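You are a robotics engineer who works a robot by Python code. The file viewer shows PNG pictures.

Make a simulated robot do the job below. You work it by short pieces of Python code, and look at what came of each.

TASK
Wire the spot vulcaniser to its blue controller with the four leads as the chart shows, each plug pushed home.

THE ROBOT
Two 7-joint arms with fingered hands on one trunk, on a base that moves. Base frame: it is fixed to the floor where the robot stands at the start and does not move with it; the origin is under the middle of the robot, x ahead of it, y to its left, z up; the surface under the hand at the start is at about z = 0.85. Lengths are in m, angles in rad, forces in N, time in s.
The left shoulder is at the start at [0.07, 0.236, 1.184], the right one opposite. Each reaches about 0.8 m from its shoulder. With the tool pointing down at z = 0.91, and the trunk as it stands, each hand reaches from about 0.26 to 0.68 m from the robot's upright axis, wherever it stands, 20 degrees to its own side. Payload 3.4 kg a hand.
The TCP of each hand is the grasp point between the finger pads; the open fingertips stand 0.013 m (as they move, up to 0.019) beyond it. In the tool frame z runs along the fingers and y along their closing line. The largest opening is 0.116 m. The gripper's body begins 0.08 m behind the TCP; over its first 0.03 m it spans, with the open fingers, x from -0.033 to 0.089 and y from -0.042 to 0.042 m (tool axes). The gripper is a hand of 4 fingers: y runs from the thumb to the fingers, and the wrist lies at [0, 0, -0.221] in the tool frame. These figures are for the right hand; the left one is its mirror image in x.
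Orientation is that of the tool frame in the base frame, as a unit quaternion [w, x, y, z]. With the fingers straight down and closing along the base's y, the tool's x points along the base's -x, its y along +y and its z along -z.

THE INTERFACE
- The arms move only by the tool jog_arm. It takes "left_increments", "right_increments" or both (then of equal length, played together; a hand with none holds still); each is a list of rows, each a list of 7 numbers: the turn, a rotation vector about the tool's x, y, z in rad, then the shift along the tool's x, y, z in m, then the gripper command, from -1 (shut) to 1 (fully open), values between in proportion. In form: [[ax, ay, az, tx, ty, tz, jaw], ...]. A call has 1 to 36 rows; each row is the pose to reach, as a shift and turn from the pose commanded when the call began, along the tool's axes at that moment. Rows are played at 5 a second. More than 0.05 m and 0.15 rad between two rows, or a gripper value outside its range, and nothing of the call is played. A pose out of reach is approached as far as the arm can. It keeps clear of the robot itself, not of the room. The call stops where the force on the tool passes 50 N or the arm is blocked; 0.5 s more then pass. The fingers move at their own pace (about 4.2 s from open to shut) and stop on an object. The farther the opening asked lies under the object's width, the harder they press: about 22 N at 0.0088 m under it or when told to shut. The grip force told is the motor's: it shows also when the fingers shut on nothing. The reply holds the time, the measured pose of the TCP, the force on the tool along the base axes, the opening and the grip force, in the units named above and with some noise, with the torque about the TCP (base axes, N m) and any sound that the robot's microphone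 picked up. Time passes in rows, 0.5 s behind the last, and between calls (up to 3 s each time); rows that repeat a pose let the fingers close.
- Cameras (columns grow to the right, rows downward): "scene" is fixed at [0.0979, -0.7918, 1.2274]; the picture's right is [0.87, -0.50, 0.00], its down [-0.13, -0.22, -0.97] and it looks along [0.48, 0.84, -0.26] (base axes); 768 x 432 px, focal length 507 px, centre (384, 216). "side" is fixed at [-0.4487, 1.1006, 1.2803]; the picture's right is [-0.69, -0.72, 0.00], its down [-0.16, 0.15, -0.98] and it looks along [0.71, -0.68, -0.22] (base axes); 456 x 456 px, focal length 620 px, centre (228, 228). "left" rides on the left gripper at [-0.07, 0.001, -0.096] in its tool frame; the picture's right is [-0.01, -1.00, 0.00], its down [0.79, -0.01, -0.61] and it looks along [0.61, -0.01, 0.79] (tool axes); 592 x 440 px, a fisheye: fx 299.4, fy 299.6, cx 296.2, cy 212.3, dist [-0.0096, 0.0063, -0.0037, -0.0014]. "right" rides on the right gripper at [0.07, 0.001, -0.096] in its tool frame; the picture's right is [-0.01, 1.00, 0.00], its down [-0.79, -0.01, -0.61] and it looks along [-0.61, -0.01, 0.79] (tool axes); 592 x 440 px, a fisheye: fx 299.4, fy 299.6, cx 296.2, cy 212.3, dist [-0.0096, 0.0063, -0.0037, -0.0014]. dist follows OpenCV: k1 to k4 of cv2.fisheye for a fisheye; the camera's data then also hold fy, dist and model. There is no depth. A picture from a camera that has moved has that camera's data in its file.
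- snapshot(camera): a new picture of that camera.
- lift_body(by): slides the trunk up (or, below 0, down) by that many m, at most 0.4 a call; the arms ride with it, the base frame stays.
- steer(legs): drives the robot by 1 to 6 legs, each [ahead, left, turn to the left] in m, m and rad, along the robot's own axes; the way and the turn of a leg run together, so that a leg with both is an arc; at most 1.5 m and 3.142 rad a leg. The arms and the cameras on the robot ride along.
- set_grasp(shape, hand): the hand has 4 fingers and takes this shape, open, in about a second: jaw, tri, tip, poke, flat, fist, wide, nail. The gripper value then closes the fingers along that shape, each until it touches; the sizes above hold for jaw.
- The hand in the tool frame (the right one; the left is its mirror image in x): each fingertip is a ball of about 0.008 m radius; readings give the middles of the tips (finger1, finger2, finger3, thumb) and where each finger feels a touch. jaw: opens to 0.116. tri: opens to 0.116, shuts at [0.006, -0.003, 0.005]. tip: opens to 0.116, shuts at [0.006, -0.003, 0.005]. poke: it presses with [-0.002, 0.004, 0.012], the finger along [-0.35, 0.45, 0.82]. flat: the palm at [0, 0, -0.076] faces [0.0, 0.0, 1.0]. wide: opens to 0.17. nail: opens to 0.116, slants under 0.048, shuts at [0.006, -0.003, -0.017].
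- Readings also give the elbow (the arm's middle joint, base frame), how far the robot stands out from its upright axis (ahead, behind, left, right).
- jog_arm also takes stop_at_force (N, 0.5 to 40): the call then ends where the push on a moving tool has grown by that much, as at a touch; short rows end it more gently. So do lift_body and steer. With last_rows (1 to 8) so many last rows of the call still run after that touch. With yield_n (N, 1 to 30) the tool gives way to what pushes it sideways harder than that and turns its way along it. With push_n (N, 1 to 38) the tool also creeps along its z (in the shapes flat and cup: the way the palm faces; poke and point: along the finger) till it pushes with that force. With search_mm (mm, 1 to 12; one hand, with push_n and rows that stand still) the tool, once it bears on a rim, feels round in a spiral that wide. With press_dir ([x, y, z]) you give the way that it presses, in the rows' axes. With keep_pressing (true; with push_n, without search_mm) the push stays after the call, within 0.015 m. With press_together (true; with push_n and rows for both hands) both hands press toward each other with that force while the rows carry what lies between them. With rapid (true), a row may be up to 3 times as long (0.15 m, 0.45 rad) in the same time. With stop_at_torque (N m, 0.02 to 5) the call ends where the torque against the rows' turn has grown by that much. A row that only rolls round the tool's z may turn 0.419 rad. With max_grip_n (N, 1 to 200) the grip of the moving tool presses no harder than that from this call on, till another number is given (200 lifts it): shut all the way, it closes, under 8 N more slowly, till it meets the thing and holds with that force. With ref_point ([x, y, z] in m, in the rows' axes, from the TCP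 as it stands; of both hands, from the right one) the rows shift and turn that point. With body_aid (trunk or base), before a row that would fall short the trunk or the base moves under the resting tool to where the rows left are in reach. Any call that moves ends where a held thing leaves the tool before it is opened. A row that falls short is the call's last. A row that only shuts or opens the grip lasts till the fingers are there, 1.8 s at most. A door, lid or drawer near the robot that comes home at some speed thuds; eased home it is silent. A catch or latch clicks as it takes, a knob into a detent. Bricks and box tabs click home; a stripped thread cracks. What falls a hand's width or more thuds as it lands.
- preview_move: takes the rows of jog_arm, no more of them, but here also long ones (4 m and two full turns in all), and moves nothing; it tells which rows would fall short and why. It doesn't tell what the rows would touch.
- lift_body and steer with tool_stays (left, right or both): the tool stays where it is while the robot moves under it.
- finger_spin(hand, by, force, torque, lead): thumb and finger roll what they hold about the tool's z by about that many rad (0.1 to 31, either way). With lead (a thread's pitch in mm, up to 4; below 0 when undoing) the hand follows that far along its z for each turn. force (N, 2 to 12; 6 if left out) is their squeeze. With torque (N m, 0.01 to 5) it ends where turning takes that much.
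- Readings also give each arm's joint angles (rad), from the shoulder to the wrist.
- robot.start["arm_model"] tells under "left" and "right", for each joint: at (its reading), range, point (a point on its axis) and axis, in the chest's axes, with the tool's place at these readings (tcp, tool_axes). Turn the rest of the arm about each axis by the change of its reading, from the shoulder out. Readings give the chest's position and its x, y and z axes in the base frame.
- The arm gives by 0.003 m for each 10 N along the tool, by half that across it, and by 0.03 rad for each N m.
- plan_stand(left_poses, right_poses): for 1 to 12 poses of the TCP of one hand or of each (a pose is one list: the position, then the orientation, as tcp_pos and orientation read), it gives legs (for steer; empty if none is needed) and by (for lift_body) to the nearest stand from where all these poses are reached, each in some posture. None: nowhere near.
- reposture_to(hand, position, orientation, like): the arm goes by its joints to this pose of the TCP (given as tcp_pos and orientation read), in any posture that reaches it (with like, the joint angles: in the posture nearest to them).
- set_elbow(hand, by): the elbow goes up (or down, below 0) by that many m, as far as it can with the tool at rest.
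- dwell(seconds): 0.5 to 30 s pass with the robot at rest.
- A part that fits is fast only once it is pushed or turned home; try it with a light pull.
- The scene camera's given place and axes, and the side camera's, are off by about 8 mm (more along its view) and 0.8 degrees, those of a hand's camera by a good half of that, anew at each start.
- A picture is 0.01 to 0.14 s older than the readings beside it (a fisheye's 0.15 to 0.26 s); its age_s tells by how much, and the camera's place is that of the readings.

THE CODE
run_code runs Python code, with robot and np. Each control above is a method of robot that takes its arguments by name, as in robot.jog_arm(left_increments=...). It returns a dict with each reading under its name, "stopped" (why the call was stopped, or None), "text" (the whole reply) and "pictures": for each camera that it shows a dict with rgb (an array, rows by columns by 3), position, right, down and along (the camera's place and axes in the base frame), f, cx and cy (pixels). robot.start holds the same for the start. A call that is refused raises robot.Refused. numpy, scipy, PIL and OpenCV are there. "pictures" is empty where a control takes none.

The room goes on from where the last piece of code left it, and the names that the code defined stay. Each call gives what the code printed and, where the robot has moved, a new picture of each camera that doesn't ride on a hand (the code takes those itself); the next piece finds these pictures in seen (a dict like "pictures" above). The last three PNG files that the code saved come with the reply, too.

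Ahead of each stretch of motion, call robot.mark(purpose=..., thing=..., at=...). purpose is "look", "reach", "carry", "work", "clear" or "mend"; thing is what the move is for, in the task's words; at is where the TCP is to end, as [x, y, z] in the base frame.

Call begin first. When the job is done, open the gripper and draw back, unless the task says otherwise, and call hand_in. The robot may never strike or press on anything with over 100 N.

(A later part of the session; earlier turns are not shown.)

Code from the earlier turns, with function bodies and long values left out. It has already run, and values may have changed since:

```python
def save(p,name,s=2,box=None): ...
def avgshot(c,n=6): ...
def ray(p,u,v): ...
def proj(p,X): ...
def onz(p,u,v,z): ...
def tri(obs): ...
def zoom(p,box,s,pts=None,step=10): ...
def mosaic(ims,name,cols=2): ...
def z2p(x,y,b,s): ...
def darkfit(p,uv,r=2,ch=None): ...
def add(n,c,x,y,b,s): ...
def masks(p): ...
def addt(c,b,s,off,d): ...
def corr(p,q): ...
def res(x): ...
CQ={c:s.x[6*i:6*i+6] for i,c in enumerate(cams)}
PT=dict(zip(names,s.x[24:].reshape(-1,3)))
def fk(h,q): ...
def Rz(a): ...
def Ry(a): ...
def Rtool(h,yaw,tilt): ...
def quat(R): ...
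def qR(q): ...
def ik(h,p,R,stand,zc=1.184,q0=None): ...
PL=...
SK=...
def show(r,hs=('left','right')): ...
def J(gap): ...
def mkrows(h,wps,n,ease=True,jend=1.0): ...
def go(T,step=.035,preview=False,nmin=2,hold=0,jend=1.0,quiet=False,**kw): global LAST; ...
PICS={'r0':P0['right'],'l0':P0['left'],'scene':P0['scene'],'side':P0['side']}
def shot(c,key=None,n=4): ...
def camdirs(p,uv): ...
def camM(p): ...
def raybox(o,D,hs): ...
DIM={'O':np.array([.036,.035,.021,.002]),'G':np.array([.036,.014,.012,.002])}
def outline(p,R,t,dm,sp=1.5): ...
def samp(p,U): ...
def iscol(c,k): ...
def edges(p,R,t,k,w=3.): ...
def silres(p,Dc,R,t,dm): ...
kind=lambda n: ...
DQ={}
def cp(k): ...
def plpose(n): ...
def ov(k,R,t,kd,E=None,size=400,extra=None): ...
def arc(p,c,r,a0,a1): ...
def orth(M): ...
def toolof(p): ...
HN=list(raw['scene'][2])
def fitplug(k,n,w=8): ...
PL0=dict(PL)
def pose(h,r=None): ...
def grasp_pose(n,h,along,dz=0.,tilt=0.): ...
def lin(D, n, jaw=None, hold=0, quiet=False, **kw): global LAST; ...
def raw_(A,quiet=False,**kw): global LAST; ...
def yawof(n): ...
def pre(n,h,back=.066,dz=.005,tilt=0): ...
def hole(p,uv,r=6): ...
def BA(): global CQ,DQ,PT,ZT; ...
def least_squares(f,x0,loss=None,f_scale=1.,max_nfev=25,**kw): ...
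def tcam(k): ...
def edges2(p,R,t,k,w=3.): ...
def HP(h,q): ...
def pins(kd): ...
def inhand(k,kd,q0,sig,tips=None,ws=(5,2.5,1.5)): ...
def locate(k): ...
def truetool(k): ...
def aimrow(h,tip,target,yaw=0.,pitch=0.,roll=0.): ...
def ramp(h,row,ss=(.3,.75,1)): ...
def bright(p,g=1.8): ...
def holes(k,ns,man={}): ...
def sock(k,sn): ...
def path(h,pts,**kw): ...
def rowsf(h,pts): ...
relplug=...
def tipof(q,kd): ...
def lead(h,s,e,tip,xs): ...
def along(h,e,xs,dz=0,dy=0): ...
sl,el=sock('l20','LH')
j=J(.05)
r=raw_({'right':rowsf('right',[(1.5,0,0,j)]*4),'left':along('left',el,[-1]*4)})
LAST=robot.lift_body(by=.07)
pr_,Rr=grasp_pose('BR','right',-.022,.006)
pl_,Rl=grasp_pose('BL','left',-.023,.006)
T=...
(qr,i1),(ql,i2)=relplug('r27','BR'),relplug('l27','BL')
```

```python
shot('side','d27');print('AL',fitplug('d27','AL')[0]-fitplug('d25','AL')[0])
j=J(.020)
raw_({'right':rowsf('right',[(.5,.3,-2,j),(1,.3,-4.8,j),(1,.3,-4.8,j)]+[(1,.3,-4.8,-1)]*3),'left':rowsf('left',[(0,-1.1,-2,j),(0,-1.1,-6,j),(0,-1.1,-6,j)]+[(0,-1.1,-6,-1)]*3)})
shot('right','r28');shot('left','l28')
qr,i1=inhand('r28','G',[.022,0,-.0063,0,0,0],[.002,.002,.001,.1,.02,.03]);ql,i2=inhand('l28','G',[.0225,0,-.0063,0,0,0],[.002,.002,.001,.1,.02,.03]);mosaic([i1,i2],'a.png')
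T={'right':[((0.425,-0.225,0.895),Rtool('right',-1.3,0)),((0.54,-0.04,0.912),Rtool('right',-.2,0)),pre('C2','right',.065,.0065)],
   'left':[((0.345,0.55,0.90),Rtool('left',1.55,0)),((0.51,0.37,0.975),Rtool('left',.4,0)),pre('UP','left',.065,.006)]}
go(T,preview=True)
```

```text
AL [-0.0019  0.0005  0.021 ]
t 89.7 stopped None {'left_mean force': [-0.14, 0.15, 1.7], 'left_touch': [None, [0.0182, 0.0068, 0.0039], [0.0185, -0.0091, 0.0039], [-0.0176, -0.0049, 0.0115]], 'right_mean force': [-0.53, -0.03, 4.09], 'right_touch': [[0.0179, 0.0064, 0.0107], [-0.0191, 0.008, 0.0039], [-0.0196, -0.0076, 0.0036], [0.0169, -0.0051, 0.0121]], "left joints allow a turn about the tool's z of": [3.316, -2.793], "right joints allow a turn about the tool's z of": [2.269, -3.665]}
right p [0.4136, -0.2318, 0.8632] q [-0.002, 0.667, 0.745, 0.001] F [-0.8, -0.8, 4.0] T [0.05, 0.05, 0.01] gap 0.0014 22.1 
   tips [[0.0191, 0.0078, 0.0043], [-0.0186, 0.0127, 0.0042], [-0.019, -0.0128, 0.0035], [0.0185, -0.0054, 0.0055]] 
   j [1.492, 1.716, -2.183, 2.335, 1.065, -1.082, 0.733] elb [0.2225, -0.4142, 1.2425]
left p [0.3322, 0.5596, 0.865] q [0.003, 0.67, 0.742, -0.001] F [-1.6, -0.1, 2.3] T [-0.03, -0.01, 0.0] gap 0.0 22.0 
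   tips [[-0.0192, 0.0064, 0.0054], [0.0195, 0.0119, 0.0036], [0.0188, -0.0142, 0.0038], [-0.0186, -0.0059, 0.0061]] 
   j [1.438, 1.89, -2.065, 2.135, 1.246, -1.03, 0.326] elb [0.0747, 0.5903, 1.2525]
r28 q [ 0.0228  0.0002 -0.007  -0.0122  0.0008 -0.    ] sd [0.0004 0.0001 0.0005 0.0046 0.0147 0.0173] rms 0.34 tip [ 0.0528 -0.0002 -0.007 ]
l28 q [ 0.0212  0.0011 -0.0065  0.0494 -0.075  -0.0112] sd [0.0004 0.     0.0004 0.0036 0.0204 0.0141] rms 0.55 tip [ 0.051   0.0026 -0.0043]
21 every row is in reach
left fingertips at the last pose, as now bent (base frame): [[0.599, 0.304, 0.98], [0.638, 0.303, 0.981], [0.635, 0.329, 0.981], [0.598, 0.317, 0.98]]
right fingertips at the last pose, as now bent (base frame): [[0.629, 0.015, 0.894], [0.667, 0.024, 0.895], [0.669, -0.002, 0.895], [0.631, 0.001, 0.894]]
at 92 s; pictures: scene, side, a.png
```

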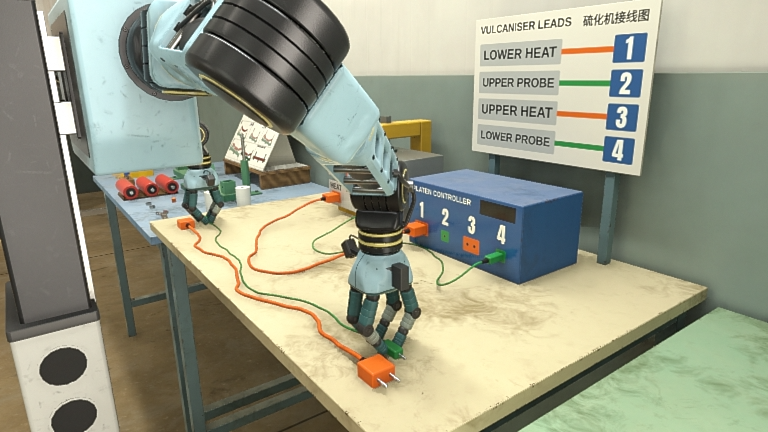

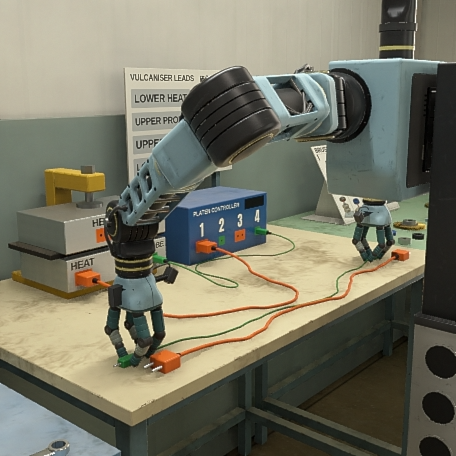

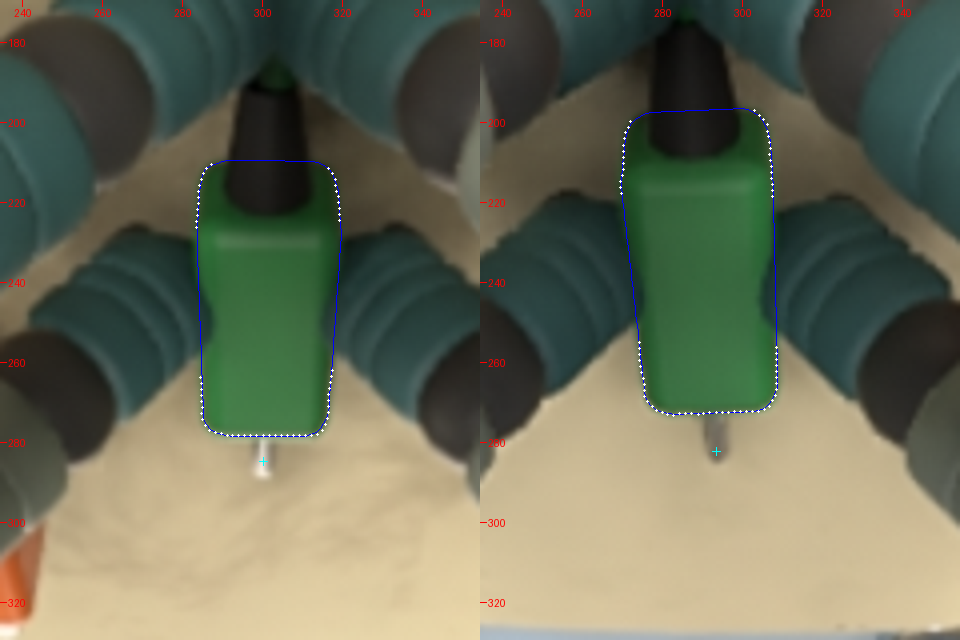

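```python
robot.mark(purpose='carry',thing='green lead to socket 2 and upper probe',at=T['right'][-1][0].tolist())
go(T,step=.038)
shot('right','r29');shot('left','l29')
mosaic([zoom(PICS[k],(0,0,592,440),1.6,proj(cp(k),np.array([PT[n] for n in HN])),50) for k in ['r29','l29']],'a.png',1)
mosaic([zoom(bright(PICS[k],1.6),(268,260,328,320),12) for k in ['r29','l29']],'b.png',2)
qr,i1=inhand('r29','G',qr,[.0005,.002,.0005,.1,.05,.03]);ql,i2=inhand('l29','G',ql,[.0005,.002,.0005,.1,.05,.03]);mosaic([i1,i2],'c.png')
```

```text
t 97.7 stopped None {'left_touch': [None, [0.0186, 0.0064, 0.0039], [0.0192, -0.0094, 0.0047], None], 'right_touch': [None, [-0.0192, 0.0076, 0.0038], [-0.019, -0.0079, 0.0036], None], "left joints allow a turn about the tool's z of": [2.269, -3.665], "right joints allow a turn about the tool's z of": [3.665, -2.269]}
right p [0.6502, 0.0103, 0.8996] q [-0.003, -0.048, 0.999, -0.001] F [-0.4, -0.9, 1.0] T [0.02, 0.0, 0.03] gap 0.0016 21.9 
   tips [[0.0191, 0.0078, 0.0043], [-0.0186, 0.0127, 0.0042], [-0.019, -0.0128, 0.0035], [0.0185, -0.0054, 0.0055]] 
   j [1.492, 0.494, -1.873, 1.403, 1.559, -1.227, -0.646] elb [0.4751, -0.2179, 1.2242]
left p [0.6163, 0.3129, 0.9841] q [0.0, 0.999, 0.052, -0.001] F [-0.1, -0.2, -0.6] T [0.0, 0.0, -0.01] gap 0.0 22.5 
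   tips [[-0.0192, 0.0064, 0.0054], [0.0195, 0.0119, 0.0036], [0.0188, -0.0142, 0.0038], [-0.0193, -0.0061, 0.0052]] 
   j [1.59, 0.682, -1.737, 1.567, 1.587, -1.417, -0.682] elb [0.3796, 0.504, 1.2541]
r29 q [ 0.0231  0.0001 -0.0071 -0.0098 -0.0027 -0.0122] sd [0.0003 0.0001 0.0004 0.0048 0.016  0.0175] rms 0.54 tip [ 0.0531 -0.0002 -0.007 ]
l29 q [ 0.021   0.0012 -0.0065  0.0455 -0.0832  0.0055] sd [0.0003 0.0001 0.0003 0.0039 0.0182 0.014 ] rms 0.76 tip [ 0.0509  0.0026 -0.004 ]
at 98 s; pictures: scene, side, a.png, b.png, c.png
```

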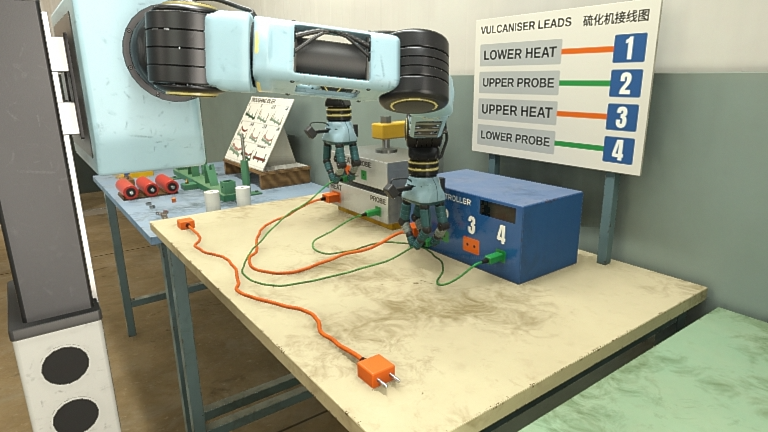

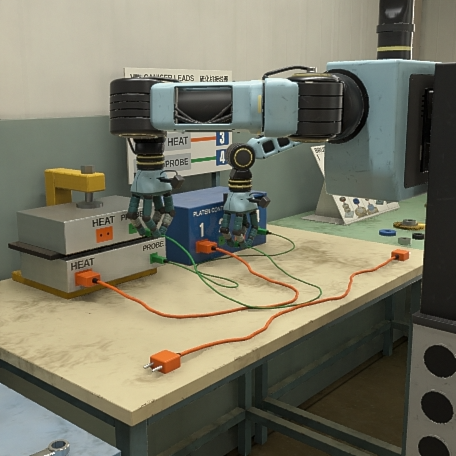

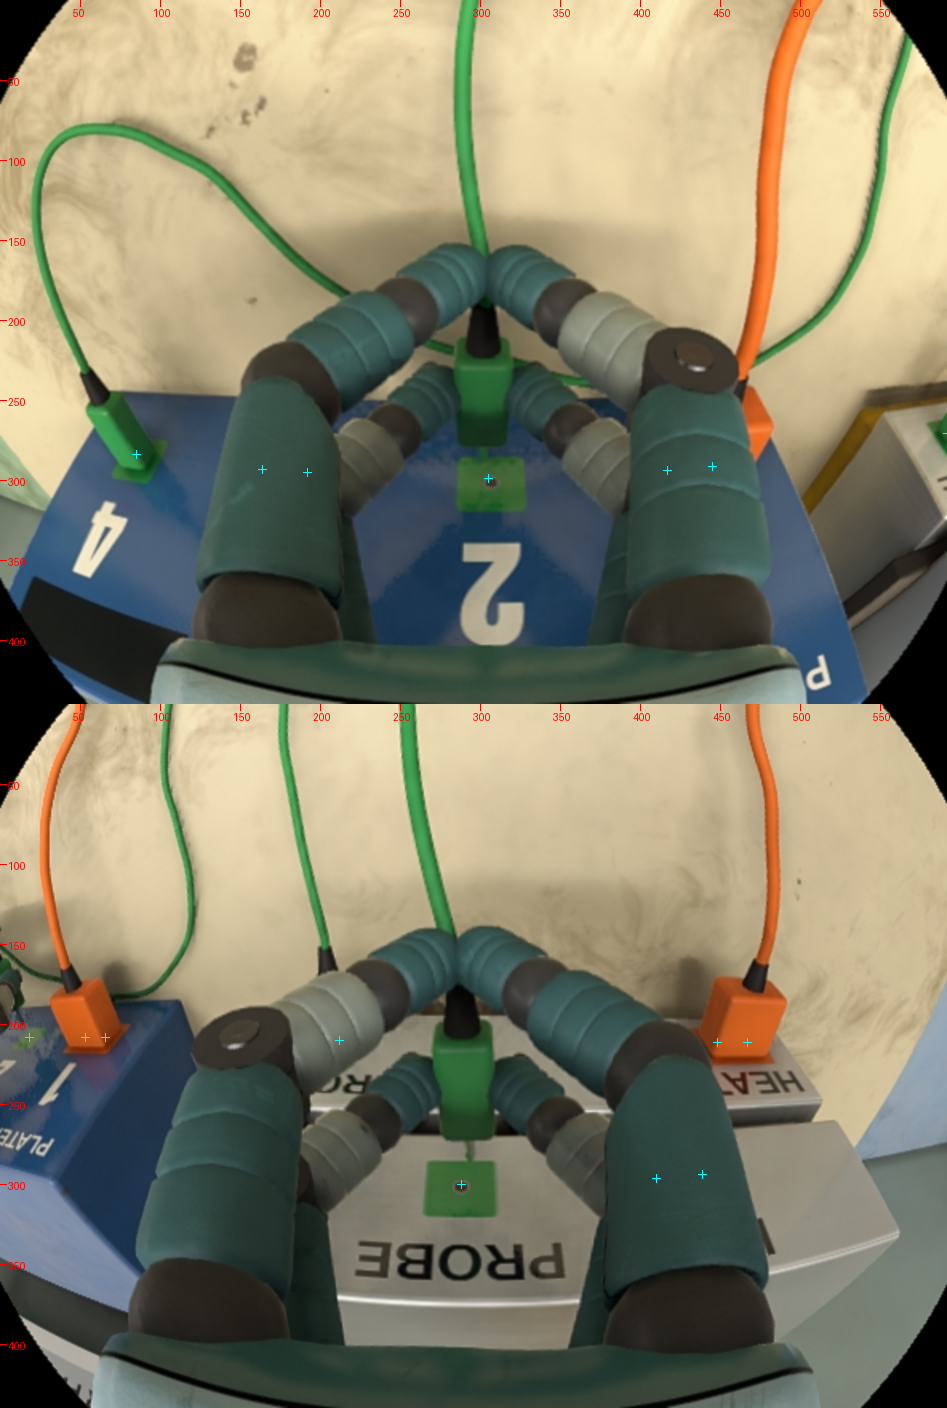

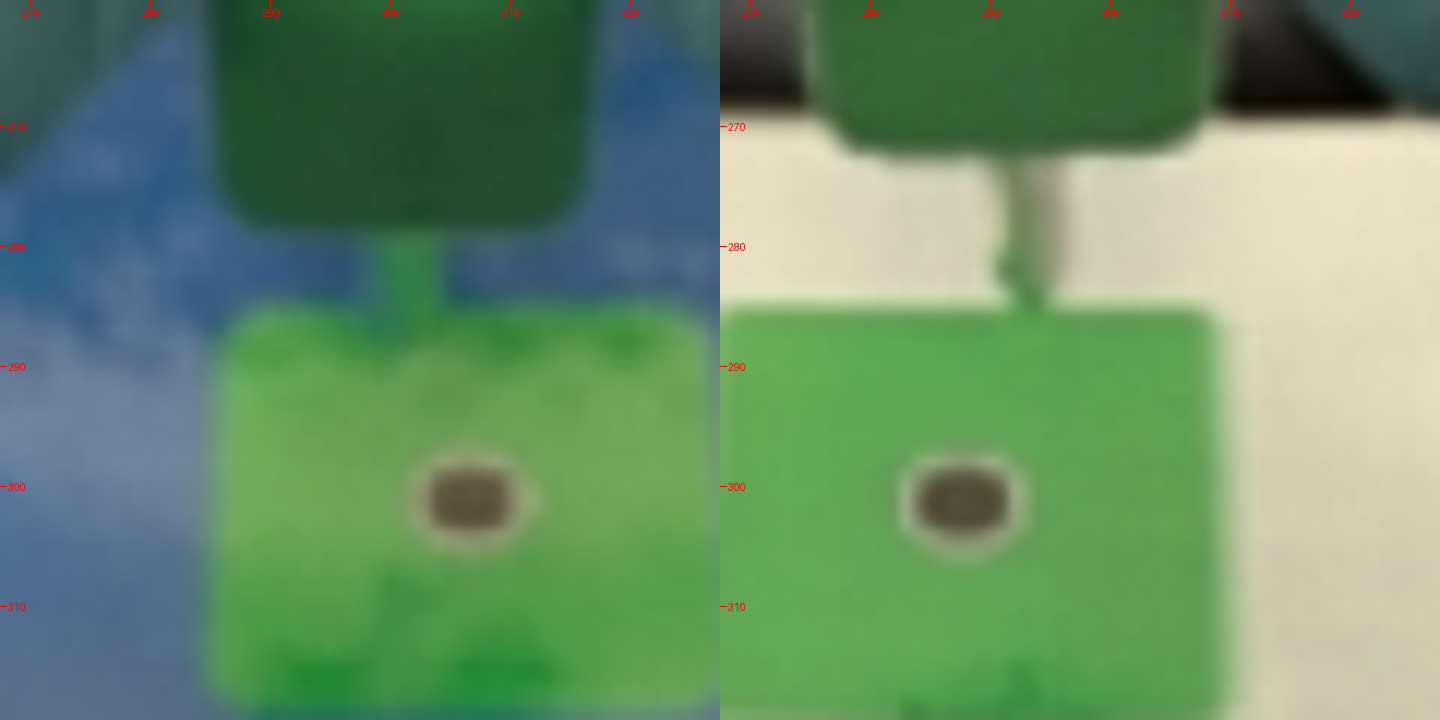

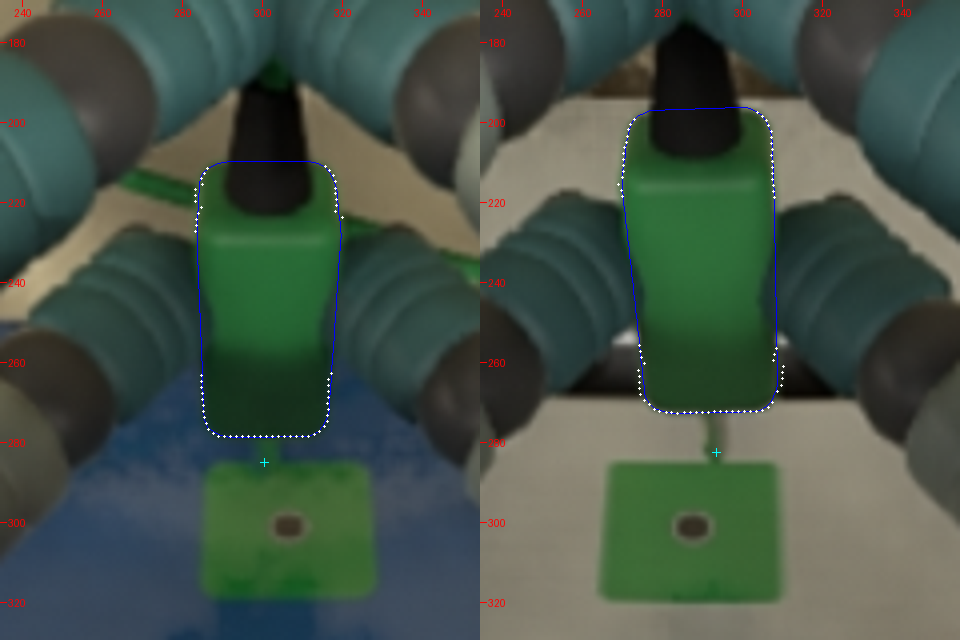

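```python
skd=lambda n:'G' if n in('C2','C4','LP','UP') else 'O'
def seat(n,off=0): R=Rz(yawof(n));return R,SK[n]-R[:,0]*(DIM[skd(n)][0]/2+off)
def seatfit(k,n,ws=(3,1.5)):
    p=cp(k);v=np.zeros(1)
    for w in ws:
        E=edges(p,*seat(n,v[0]),skd(n),w);Dc=camdirs(p,E);s=least_squares(lambda v:(silres(p,Dc,*seat(n,v[0]),DIM[skd(n)])+.1)/.6,v,loss='soft_l1');v=s.x
    print(k,n,'gap mm %.2f'%(v[0]*1000),len(E),'rms %.2f'%np.sqrt(np.mean(s.fun**2)));return ov(k,*seat(n,v[0]),skd(n),E,380)
ims=[seatfit(k,n) for k,n in [('r18','LP'),('r19','LP'),('l18','LP'),('r18','C4')]]
def locate2(k,man,plugs,off=0):
    DQ.pop(k,None);c=PICS[k]['cam'];X=np.array([PT[n] for n in man]);U=np.array([hole(PICS[k],proj(cp(k),PT[n]),7) if u is None else u for n,u in man.items()]);v=np.zeros(6)
    for w in (4,1.5):
        DC={n:camdirs(PICS[k],edges(cp(k),*seat(n,off),skd(n),w)) for n in plugs}
        def f(v):
            p=corr(PICS[k],CQ[c]+v)
            return np.concatenate([((proj(p,X)-U)/.1).ravel(),v/np.array([.0012]*3+[.002]*3)]+[(silres(p,D,*seat(n,off),DIM[skd(n)])+.1)/1.5 for n,D in DC.items()])
        s=least_squares(f,v,loss='soft_l1');v=s.x;DQ[k]=v
    print(k,'dq',v,'rms %.2f'%np.sqrt(np.mean(s.fun**2)))
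locate2('r29',{'C2':None},['C4']);locate2('l29',{'UP':None},['LH','C1'])
qr,_=inhand('r29','G',qr,[.0005,.002,.0005,.1,.02,.03],(300.8,285.2));ql,_=inhand('l29','G',ql,[.0005,.002,.0005,.1,.02,.03],(293.2,282.5))
A={}
for h,k,q,sn in [('right','r29',qr,'C2'),('left','l29',ql,'UP')]:
    s,e=sock(k,sn);A[h]=ramp(h,aimrow(h,tipof(q,'G'),s-[.005,0,0],yaw=np.clip(e[0]-q[3],-.035,.035),pitch=min(.06,e[1]-q[4])))
robot.mark(purpose='carry',thing='green plugs to socket 2 and upper probe',at=pre('C2','right',.058,.007)[0].tolist())
raw_(A)
shot('right','r30');shot('left','l30')
mosaic([zoom(bright(PICS[k],1.6),(268,255,328,315),12) for k in ['r30','l30']],'b.png',2);mosaic(ims,'a.png',4)
```

```text
r18 LP gap mm 0.83 49 rms 1.32
r19 LP gap mm 0.46 41 rms 2.09
l18 LP gap mm 0.93 36 rms 1.00
r18 C4 gap mm 0.37 35 rms 0.38
r29 dq [-0.0011 -0.0018 -0.0004  0.0006 -0.0008 -0.0004] rms 0.31
l29 dq [-0.     -0.0008 -0.0006  0.0018 -0.0004 -0.0033] rms 0.32
r29 q [ 0.0233  0.0001 -0.0073 -0.008  -0.0047 -0.0109] sd [0.0003 0.     0.0003 0.0033 0.0106 0.0153] rms 0.53 tip [ 0.0533 -0.0001 -0.0071]
l29 q [ 0.021   0.0012 -0.0065  0.0423 -0.0834  0.0051] sd [0.0003 0.     0.0003 0.0029 0.0111 0.0132] rms 0.77 tip [ 0.0508  0.0024 -0.004 ]
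socket [ 0.0638  0.0033 -0.0037] ypr [ 0.0076 -0.0061  0.0013]
socket [ 0.0667 -0.0007 -0.0033] ypr [-0.0019 -0.0048  0.0026]
t 98.9 stopped None {'left_touch': [None, [0.0178, 0.0073, 0.0039], [0.0191, -0.0088, 0.0039], None], 'right_touch': [None, [-0.0194, 0.0082, 0.0043], [-0.0194, -0.0077, 0.0038], None], "left joints allow a turn about the tool's z of": [2.094, -3.84], "right joints allow a turn about the tool's z of": [3.665, -2.269]}
right p [0.6544, 0.0122, 0.9028] q [-0.001, -0.055, 0.998, -0.002] F [-0.6, 0.0, -0.4] T [0.01, 0.0, 0.02] gap 0.0016 21.8 
   tips [[0.0191, 0.0078, 0.0043], [-0.0186, 0.0127, 0.0042], [-0.019, -0.0128, 0.0035], [0.0185, -0.0054, 0.0055]] 
   j [1.494, 0.48, -1.866, 1.381, 1.562, -1.237, -0.668] elb [0.4739, -0.2143, 1.227]
left p [0.6284, 0.3127, 0.9883] q [0.001, 0.999, 0.035, -0.033] F [-1.1, 0.1, 0.0] T [0.0, -0.03, -0.02] gap 0.0 21.4 
   tips [[-0.0192, 0.0064, 0.0054], [0.0195, 0.0119, 0.0036], [0.0188, -0.0142, 0.0038], [-0.0193, -0.0061, 0.0052]] 
   j [1.581, 0.602, -1.719, 1.414, 1.646, -1.478, -0.798] elb [0.3949, 0.4851, 1.251]
at 99 s; pictures: scene, side, b.png, a.png
```

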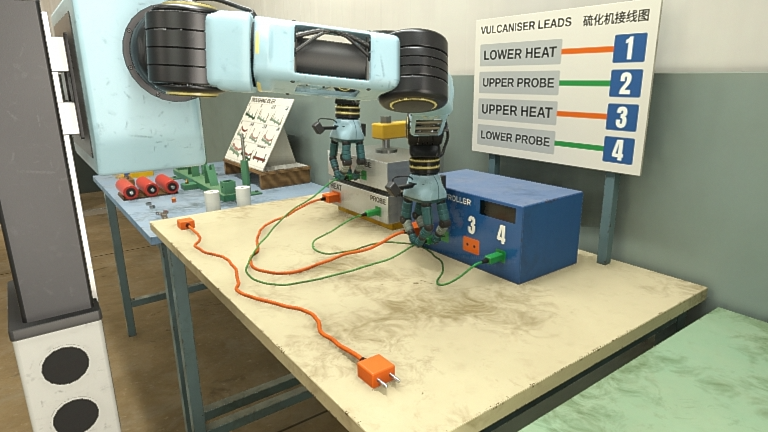

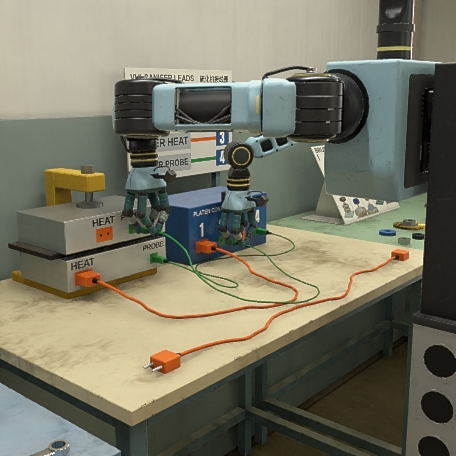

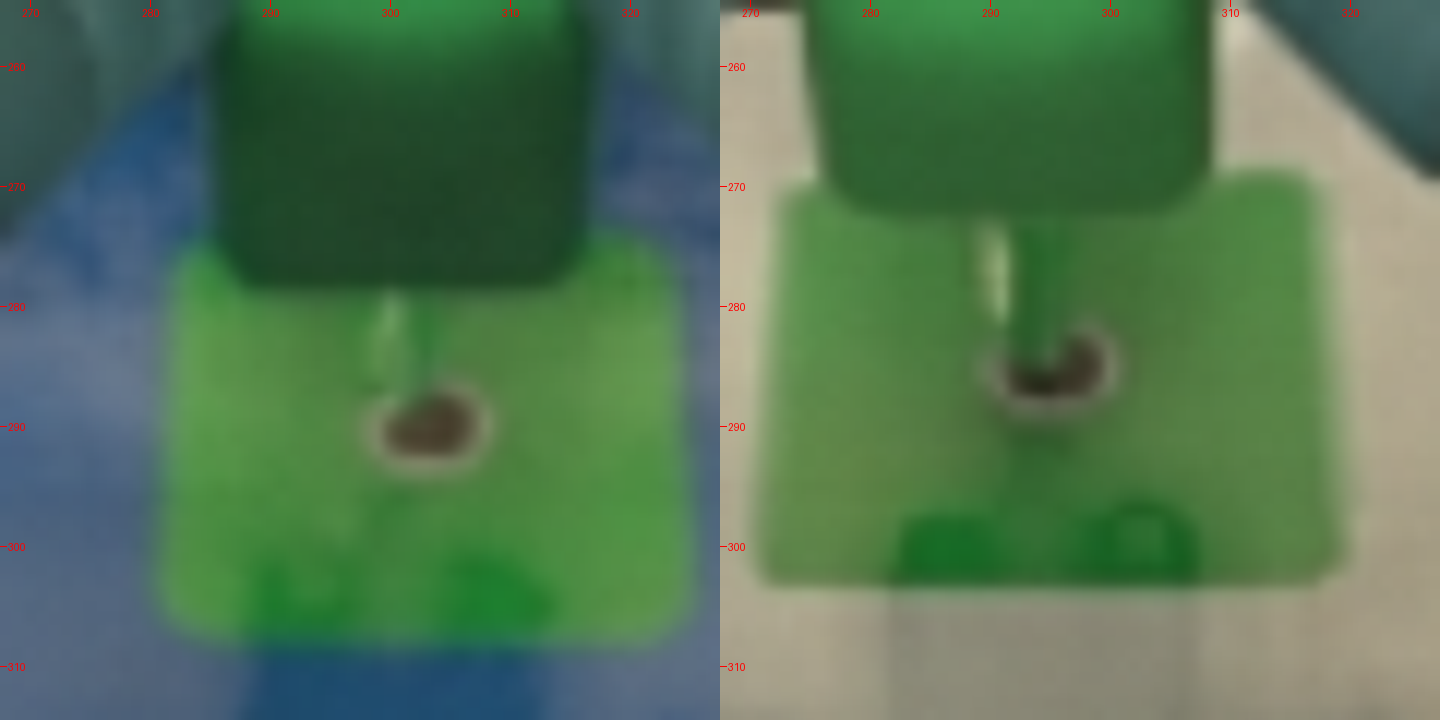

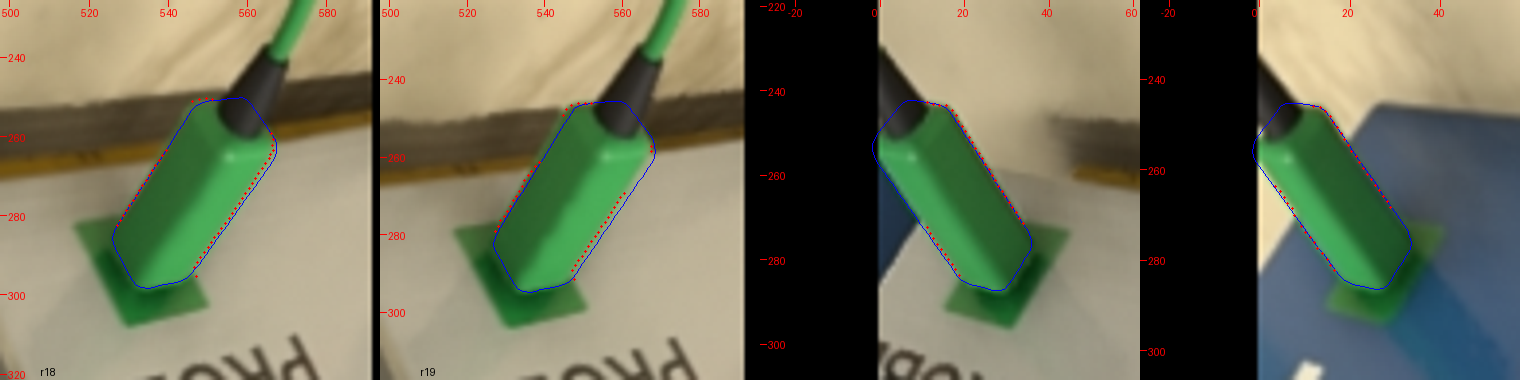

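```python
locate2('r30',{'C2':(303.3,290.0)},['C4'],.0004);locate2('l30',{'UP':(295.2,285.2)},['LH','C1'],.0004)
qr,_=inhand('r30','G',qr,[.0005,.002,.0005,.1,.02,.03],(301,285.2));ql,_=inhand('l30','G',ql,[.0005,.002,.0005,.1,.02,.03],(293.2,282.3))
sr,er=sock('r30','C2');sl,el=sock('l30','UP')
robot.mark(purpose='work',thing='green plugs into socket 2 and upper probe',at=pre('C2','right',.041,.007)[0].tolist())
xs=np.array([.4,1.2,2.7,4.5,6.5,8.5])
r=raw_({'right':lead('right',sr,er,tipof(qr,'G'),xs),'left':lead('left',sl,el,tipof(ql,'G'),xs*.85)},stop_at_force=5)
shot('right','r31');shot('left','l31')
mosaic([zoom(bright(PICS[k],1.6),(268,255,328,315),12) for k in ['r31','l31']],'b.png',2)
print(r['right_force'],r['left_force'])
```

```text
r30 dq [-0.0012 -0.0007 -0.0003  0.0003 -0.0003  0.0008] rms 0.24
l30 dq [ 0.0015 -0.0002 -0.0001  0.0021 -0.0016 -0.0023] rms 0.32
r30 q [ 0.0231  0.0002 -0.0072 -0.0099 -0.0153  0.0197] sd [0.0003 0.     0.0003 0.0035 0.0118 0.0162] rms 0.61 tip [ 0.0531 -0.0001 -0.0068]
l30 q [ 0.021   0.0012 -0.0065  0.0433 -0.0797  0.0042] sd [0.0002 0.     0.0003 0.0028 0.0111 0.0132] rms 0.36 tip [ 0.0509  0.0025 -0.0042]
socket [ 0.0571  0.0013 -0.0067] ypr [-0.0059 -0.0013  0.005 ]
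socket [ 0.0529  0.0034 -0.0038] ypr [ 0.0332 -0.069  -0.0007]
t 100.5 stopped None {'left_touch': [None, [0.0174, 0.0067, 0.0042], [0.0189, -0.0094, 0.0036], None], 'right_touch': [None, [-0.0176, 0.0083, 0.004], [-0.02, -0.0079, 0.0044], None], "left joints allow a turn about the tool's z of": [2.094, -3.84], "right joints allow a turn about the tool's z of": [3.665, -2.269]}
right p [0.6623, 0.0138, 0.9021] q [-0.002, -0.054, 0.999, -0.002] F [-2.9, -1.6, 0.0] T [0.02, 0.0, -0.02] gap 0.0017 21.9 
   tips [[0.0191, 0.0078, 0.0043], [-0.0186, 0.0127, 0.0042], [-0.019, -0.0128, 0.0035], [0.0185, -0.0054, 0.0055]] 
   j [1.484, 0.452, -1.857, 1.325, 1.571, -1.241, -0.696] elb [0.4767, -0.2073, 1.2219]
left p [0.6357, 0.3138, 0.9901] q [0.001, 0.999, 0.035, -0.034] F [-3.8, 0.6, -1.1] T [0.02, 0.08, 0.03] gap 0.0 22.0 
   tips [[-0.0192, 0.0064, 0.0054], [0.0195, 0.0119, 0.0036], [0.0188, -0.0142, 0.0038], [-0.0193, -0.0061, 0.0052]] 
   j [1.578, 0.585, -1.714, 1.37, 1.649, -1.484, -0.822] elb [0.3958, 0.484, 1.2509]
[-2.9, -1.6, 0.0] [-3.8, 0.6, -1.1]
at 101 s; pictures: scene, side, b.png
```

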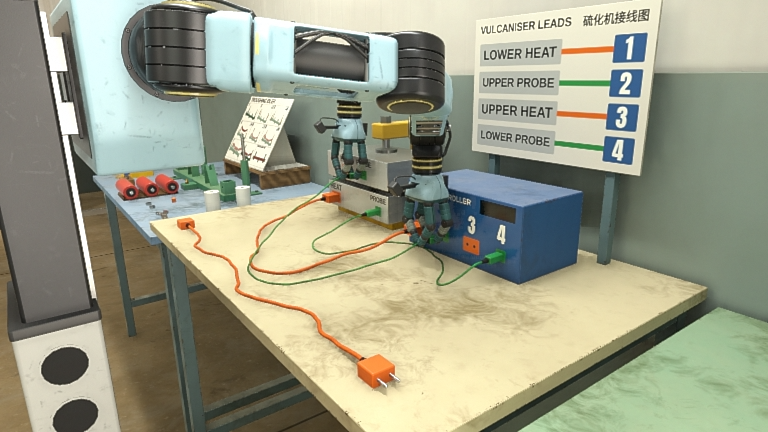

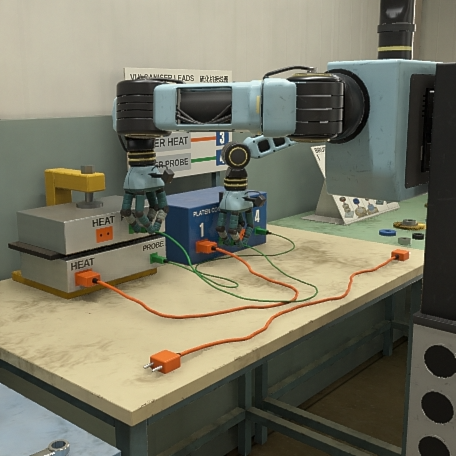

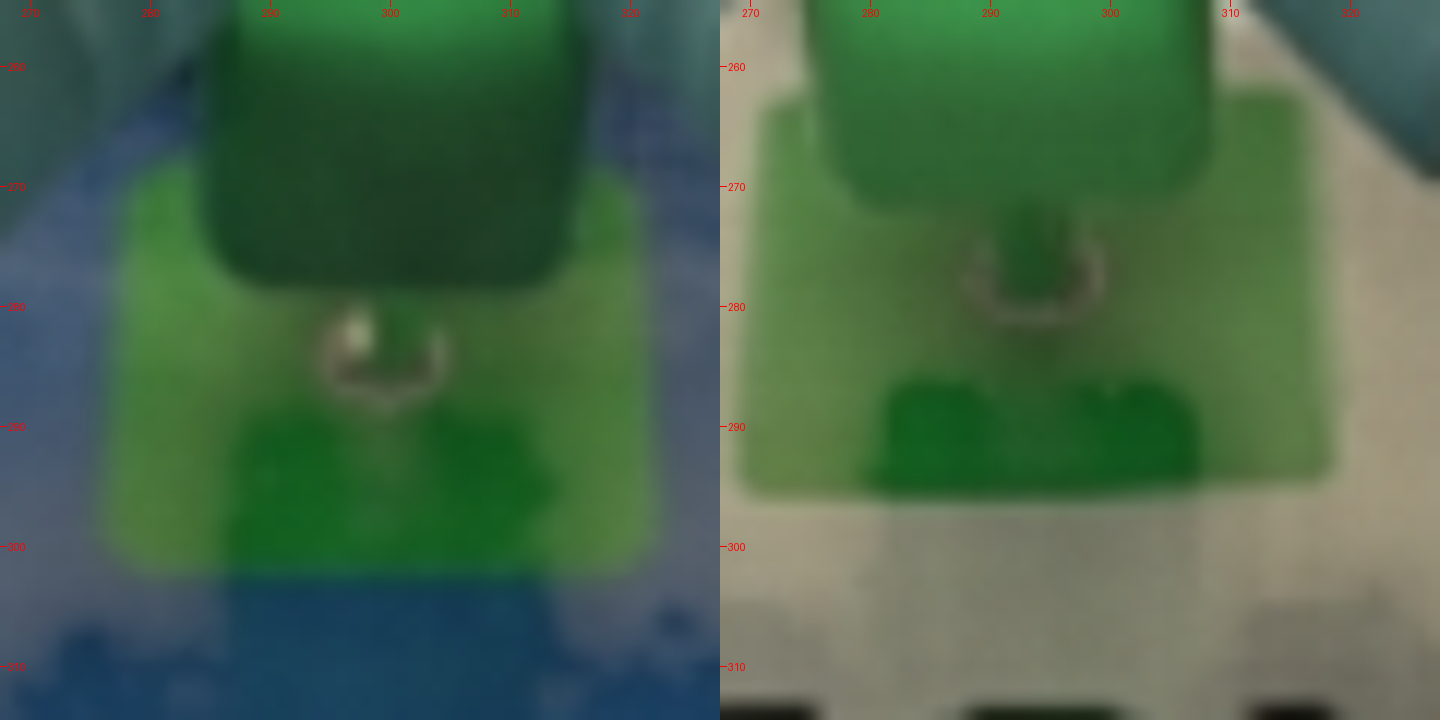

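```python
def home(h,e,D,dy=0,dz=0,other=None):
    A={h:along(h,e,list(np.linspace(0,D,7)[1:])+[D,D],dz=dz,dy=dy)}
    if other: A.update(other)
    r=raw_(A,stop_at_force=25);shot(h,h+'_push');F=-r.get(h+'_mean force',r[h+'_force'])[0]
    if r['stopped'] or 'snap' not in r.get('heard','') or F<11: return False
    b=-(F+5)/1.95
    r=raw_({h:along(h,e,[.4*b,.8*b,b,b,b])});shot(h,h+'_pull')
    return r[h+'_mean force'][0]>1.5
ok=home('right',er,16.5,dy=-.5);ks=['right_push','right_pull'];ok2=False
if ok:
    robot.mark(purpose='work',thing='green plug into upper probe socket',at=pre('UP','left',.039,.007)[0].tolist())
    ok2=home('left',el,15,dz=-.3,other={'right':rowsf('right',[(1,0,0,J(.03))]*8)});ks+=['left_push','left_pull']
print(ok,ok2);mosaic([zoom(bright(PICS[k],1.6),(255,190,340,305),5) for k in ks if k in PICS],'a.png',4)
```

```text
t 102.3 stopped None {'left_mean force': [1.04, -0.5, -1.91], 'left_touch': [None, [0.0174, 0.0077, 0.0045], [0.0186, -0.009, 0.0035], None], 'right_mean force': [-17.29, -2.49, 1.18], 'right_touch': [None, [-0.0187, 0.0074, 0.0036], [-0.0196, -0.0072, 0.0039], None], "right joints allow a turn about the tool's z of": [3.665, -2.094], 'heard': 'snap'}
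right p [0.6736, 0.0153, 0.902] q [-0.005, -0.055, 0.998, -0.003] F [-18.7, -1.9, 1.2] T [0.0, 0.08, -0.01] gap 0.0017 21.9 
   tips [[0.0191, 0.0078, 0.0043], [-0.0186, 0.0127, 0.0042], [-0.019, -0.0128, 0.0035], [0.0185, -0.0054, 0.0055]] 
   j [1.468, 0.41, -1.841, 1.225, 1.592, -1.258, -0.759] elb [0.4817, -0.1953, 1.2196]
t 103.8 stopped None {'left_mean force': [-2.65, -0.03, 0.17], 'left_touch': [None, [0.0177, 0.0069, 0.0041], [0.0187, -0.009, 0.0034], None], 'right_mean force': [6.05, 0.26, -1.58], 'right_touch': [None, [-0.0182, 0.008, 0.0042], [-0.0191, -0.0081, 0.0032], None], "right joints allow a turn about the tool's z of": [3.665, -2.269]}
right p [0.6703, 0.0142, 0.9034] q [0.002, -0.055, 0.998, -0.002] F [8.6, 0.4, -2.1] T [-0.01, 0.05, -0.02] gap 0.0017 21.9 
   tips [[0.0191, 0.0078, 0.0043], [-0.0186, 0.0127, 0.0042], [-0.019, -0.0128, 0.0035], [0.0185, -0.0054, 0.0055]] 
   j [1.48, 0.445, -1.843, 1.302, 1.564, -1.248, -0.712] elb [0.4811, -0.2057, 1.2219]
t 106.2 stopped None {'left_mean force': [-17.13, -1.88, -0.64], 'left_touch': [None, [0.0183, 0.0065, 0.0047], [0.0197, -0.0089, 0.0033], None], 'right_mean force': [0.28, -0.16, 0.09], "left joints allow a turn about the tool's z of": [2.094, -3.84], "right joints allow a turn about the tool's z of": [3.665, -2.269], 'heard': 'snap'}
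left p [0.6456, 0.3154, 0.9882] q [0.0, 0.999, 0.033, -0.036] F [-18.1, -1.5, 0.0] T [-0.01, 0.08, -0.03] gap 0.0 21.9 
   tips [[-0.0192, 0.0064, 0.0054], [0.0194, 0.0124, 0.0059], [0.0188, -0.0142, 0.0038], [-0.0193, -0.0061, 0.0052]] 
   j [1.566, 0.538, -1.707, 1.274, 1.655, -1.494, -0.873] elb [0.4012, 0.4708, 1.2455]
right p [0.666, 0.0146, 0.9026] q [0.001, -0.055, 0.998, -0.003] F [0.2, 0.0, -0.1] T [0.0, -0.02, 0.01] gap 0.0306 0.0 
   tips [[0.0192, 0.0236, 0.0031], [-0.0188, 0.0228, 0.0046], [-0.0189, -0.0229, 0.0053], [0.0177, -0.0233, 0.0055]] 
   j [1.473, 0.436, -1.841, 1.283, 1.569, -1.25, -0.724] elb [0.4817, -0.2032, 1.2215]
t 107.2 stopped None {'left_mean force': [4.04, 0.15, 1.14], 'left_touch': [None, [0.0187, 0.0074, 0.0047], [0.0186, -0.009, 0.0044], None], 'right_mean force': [-0.36, -0.16, 0.21], "left joints allow a turn about the tool's z of": [2.094, -3.84]}
left p [0.6433, 0.3153, 0.9875] q [0.0, 0.999, 0.035, -0.03] F [5.6, 0.1, -0.8] T [0.03, -0.09, -0.01] gap 0.0 22.3 
   tips [[-0.0192, 0.0064, 0.0054], [0.0194, 0.0124, 0.0059], [0.0188, -0.0142, 0.0038], [-0.0193, -0.0061, 0.0052]] 
   j [1.571, 0.574, -1.705, 1.346, 1.637, -1.484, -0.834] elb [0.397, 0.4799, 1.2491]
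True True
at 107 s; pictures: scene, side, a.png
```

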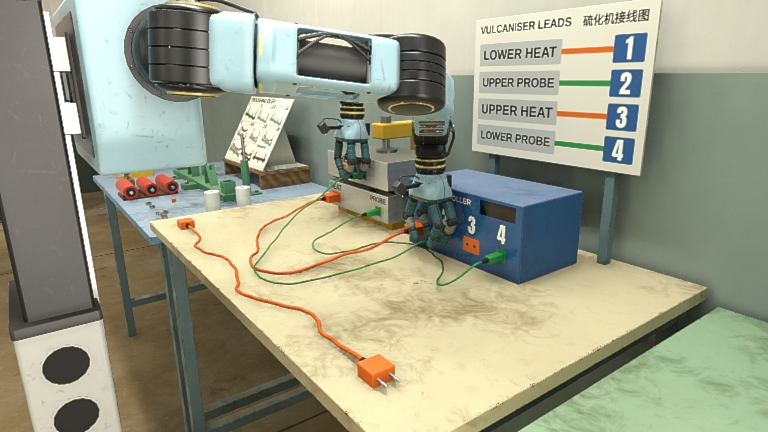

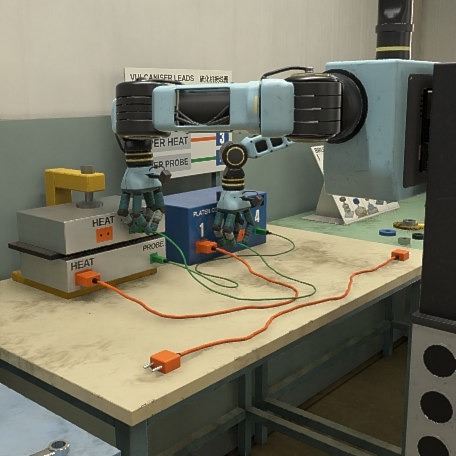

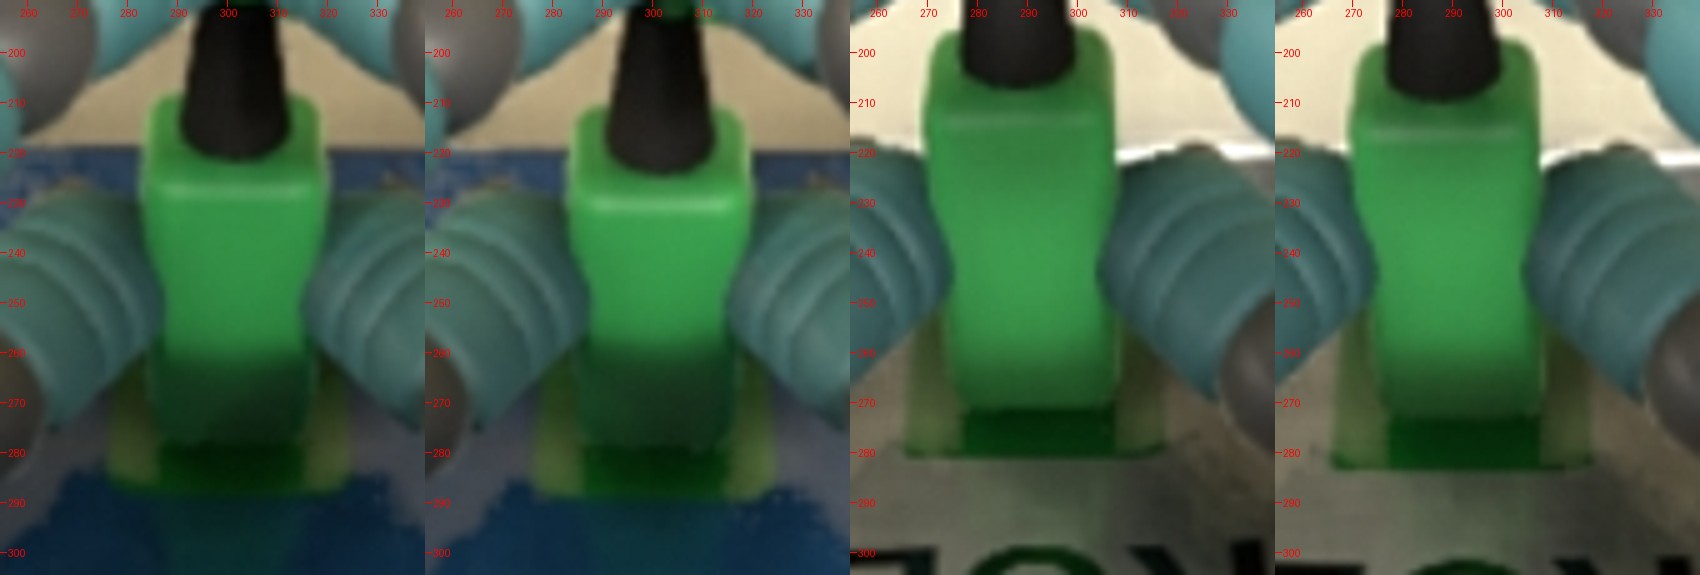

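```python
for k in ['right_push','right_pull','left_push','left_pull']: PICS[k+'B']=PICS[k]
robot.mark(purpose='clear',thing='green plugs in socket 2 and upper probe',at=(pose('right')[0]+[-.012,0,.03]).tolist())
j=J(.032)
raw_({'left':rowsf('left',[(1.5,0,0,j)]*4+[(0,0,1,j)]),'right':rowsf('right',[(-1,0,1,j),(-3,0,6,j),(-7,0,15,j),(-11,0,25,j),(-15,0,33,j)])})
shot('right','r32');shot('left','l32');shot('scene','s32',8);shot('side','d32',8)
dA=fitplug('d32','AL')[0]-fitplug('d25','AL')[0];dR=fitplug('s32','AR')[0]-fitplug('s25','AR')[0];print(dA,dR)
PL['AL']=PL0['AL']+dA;PL['AR']=PL0['AR']+dR
pr_,Rr=grasp_pose('AR','right',-.023,.0035);pl_,Rl=grasp_pose('AL','left',-.023,.004)
T={'right':[((0.51,-0.12,0.955),Rtool('right',-.8,0),J(.052)),(pr_+[0,0,.04],Rr),(pr_,Rr)],
   'left':[((0.625,0.315,1.015),Rtool('left',.07,-.04),J(.04)),((0.45,0.44,0.99),Rtool('left',.95,0),J(.054)),(pl_+[0,0,.04],Rl),(pl_,Rl)]}
go(T,preview=True)
mosaic([zoom(PICS[k],(0,0,592,440),1.6,None,50) for k in ['r32','l32']],'a.png',1)
```

```text
t 109.5 stopped None {"left joints allow a turn about the tool's z of": [2.094, -3.84], "right joints allow a turn about the tool's z of": [3.665, -2.269]}
left p [0.6388, 0.3144, 0.9885] q [0.001, 0.999, 0.035, -0.033] F [0.4, 0.0, 1.0] T [-0.02, -0.02, -0.02] gap 0.033 0.0 
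   tips [[-0.0194, 0.0234, 0.004], [0.0193, 0.0236, 0.0042], [0.0184, -0.0237, 0.0038], [-0.0178, -0.0241, 0.0044]] 
   j [1.593, 0.574, -1.737, 1.351, 1.665, -1.473, -0.833] elb [0.3974, 0.4775, 1.2528]
right p [0.6536, 0.014, 0.9348] q [0.0, -0.055, 0.998, -0.002] F [-0.5, -0.4, -0.3] T [0.0, 0.02, -0.02] gap 0.0318 0.1 
   tips [[0.0192, 0.0236, 0.0031], [-0.0183, 0.0237, 0.0042], [-0.0193, -0.0238, 0.0041], [0.0182, -0.0241, 0.0048]] 
   j [1.567, 0.503, -1.862, 1.438, 1.602, -1.281, -0.651] elb [0.4751, -0.2192, 1.2425]
[-0.0041  0.0008  0.032 ] [-0.      0.     -0.0034]
24 right hand would fall short: row 17 (row 17: joint 4 at its end (1 is at the shoulder); short by 0.012 m and 0.035 rad; another posture of the arm reaches the last pose; with body_aid the robot looks for a place from which the rows are in reach)
left fingertips at the last pose, as now bent (base frame): [[0.309, 0.506, 0.864], [0.304, 0.543, 0.864], [0.256, 0.537, 0.864], [0.261, 0.5, 0.864]]
right fingertips at the last pose, as now bent (base frame): [[0.389, -0.253, 0.863], [0.393, -0.291, 0.863], [0.345, -0.296, 0.862], [0.341, -0.259, 0.862]]
at 109 s; pictures: scene, side, a.png
```

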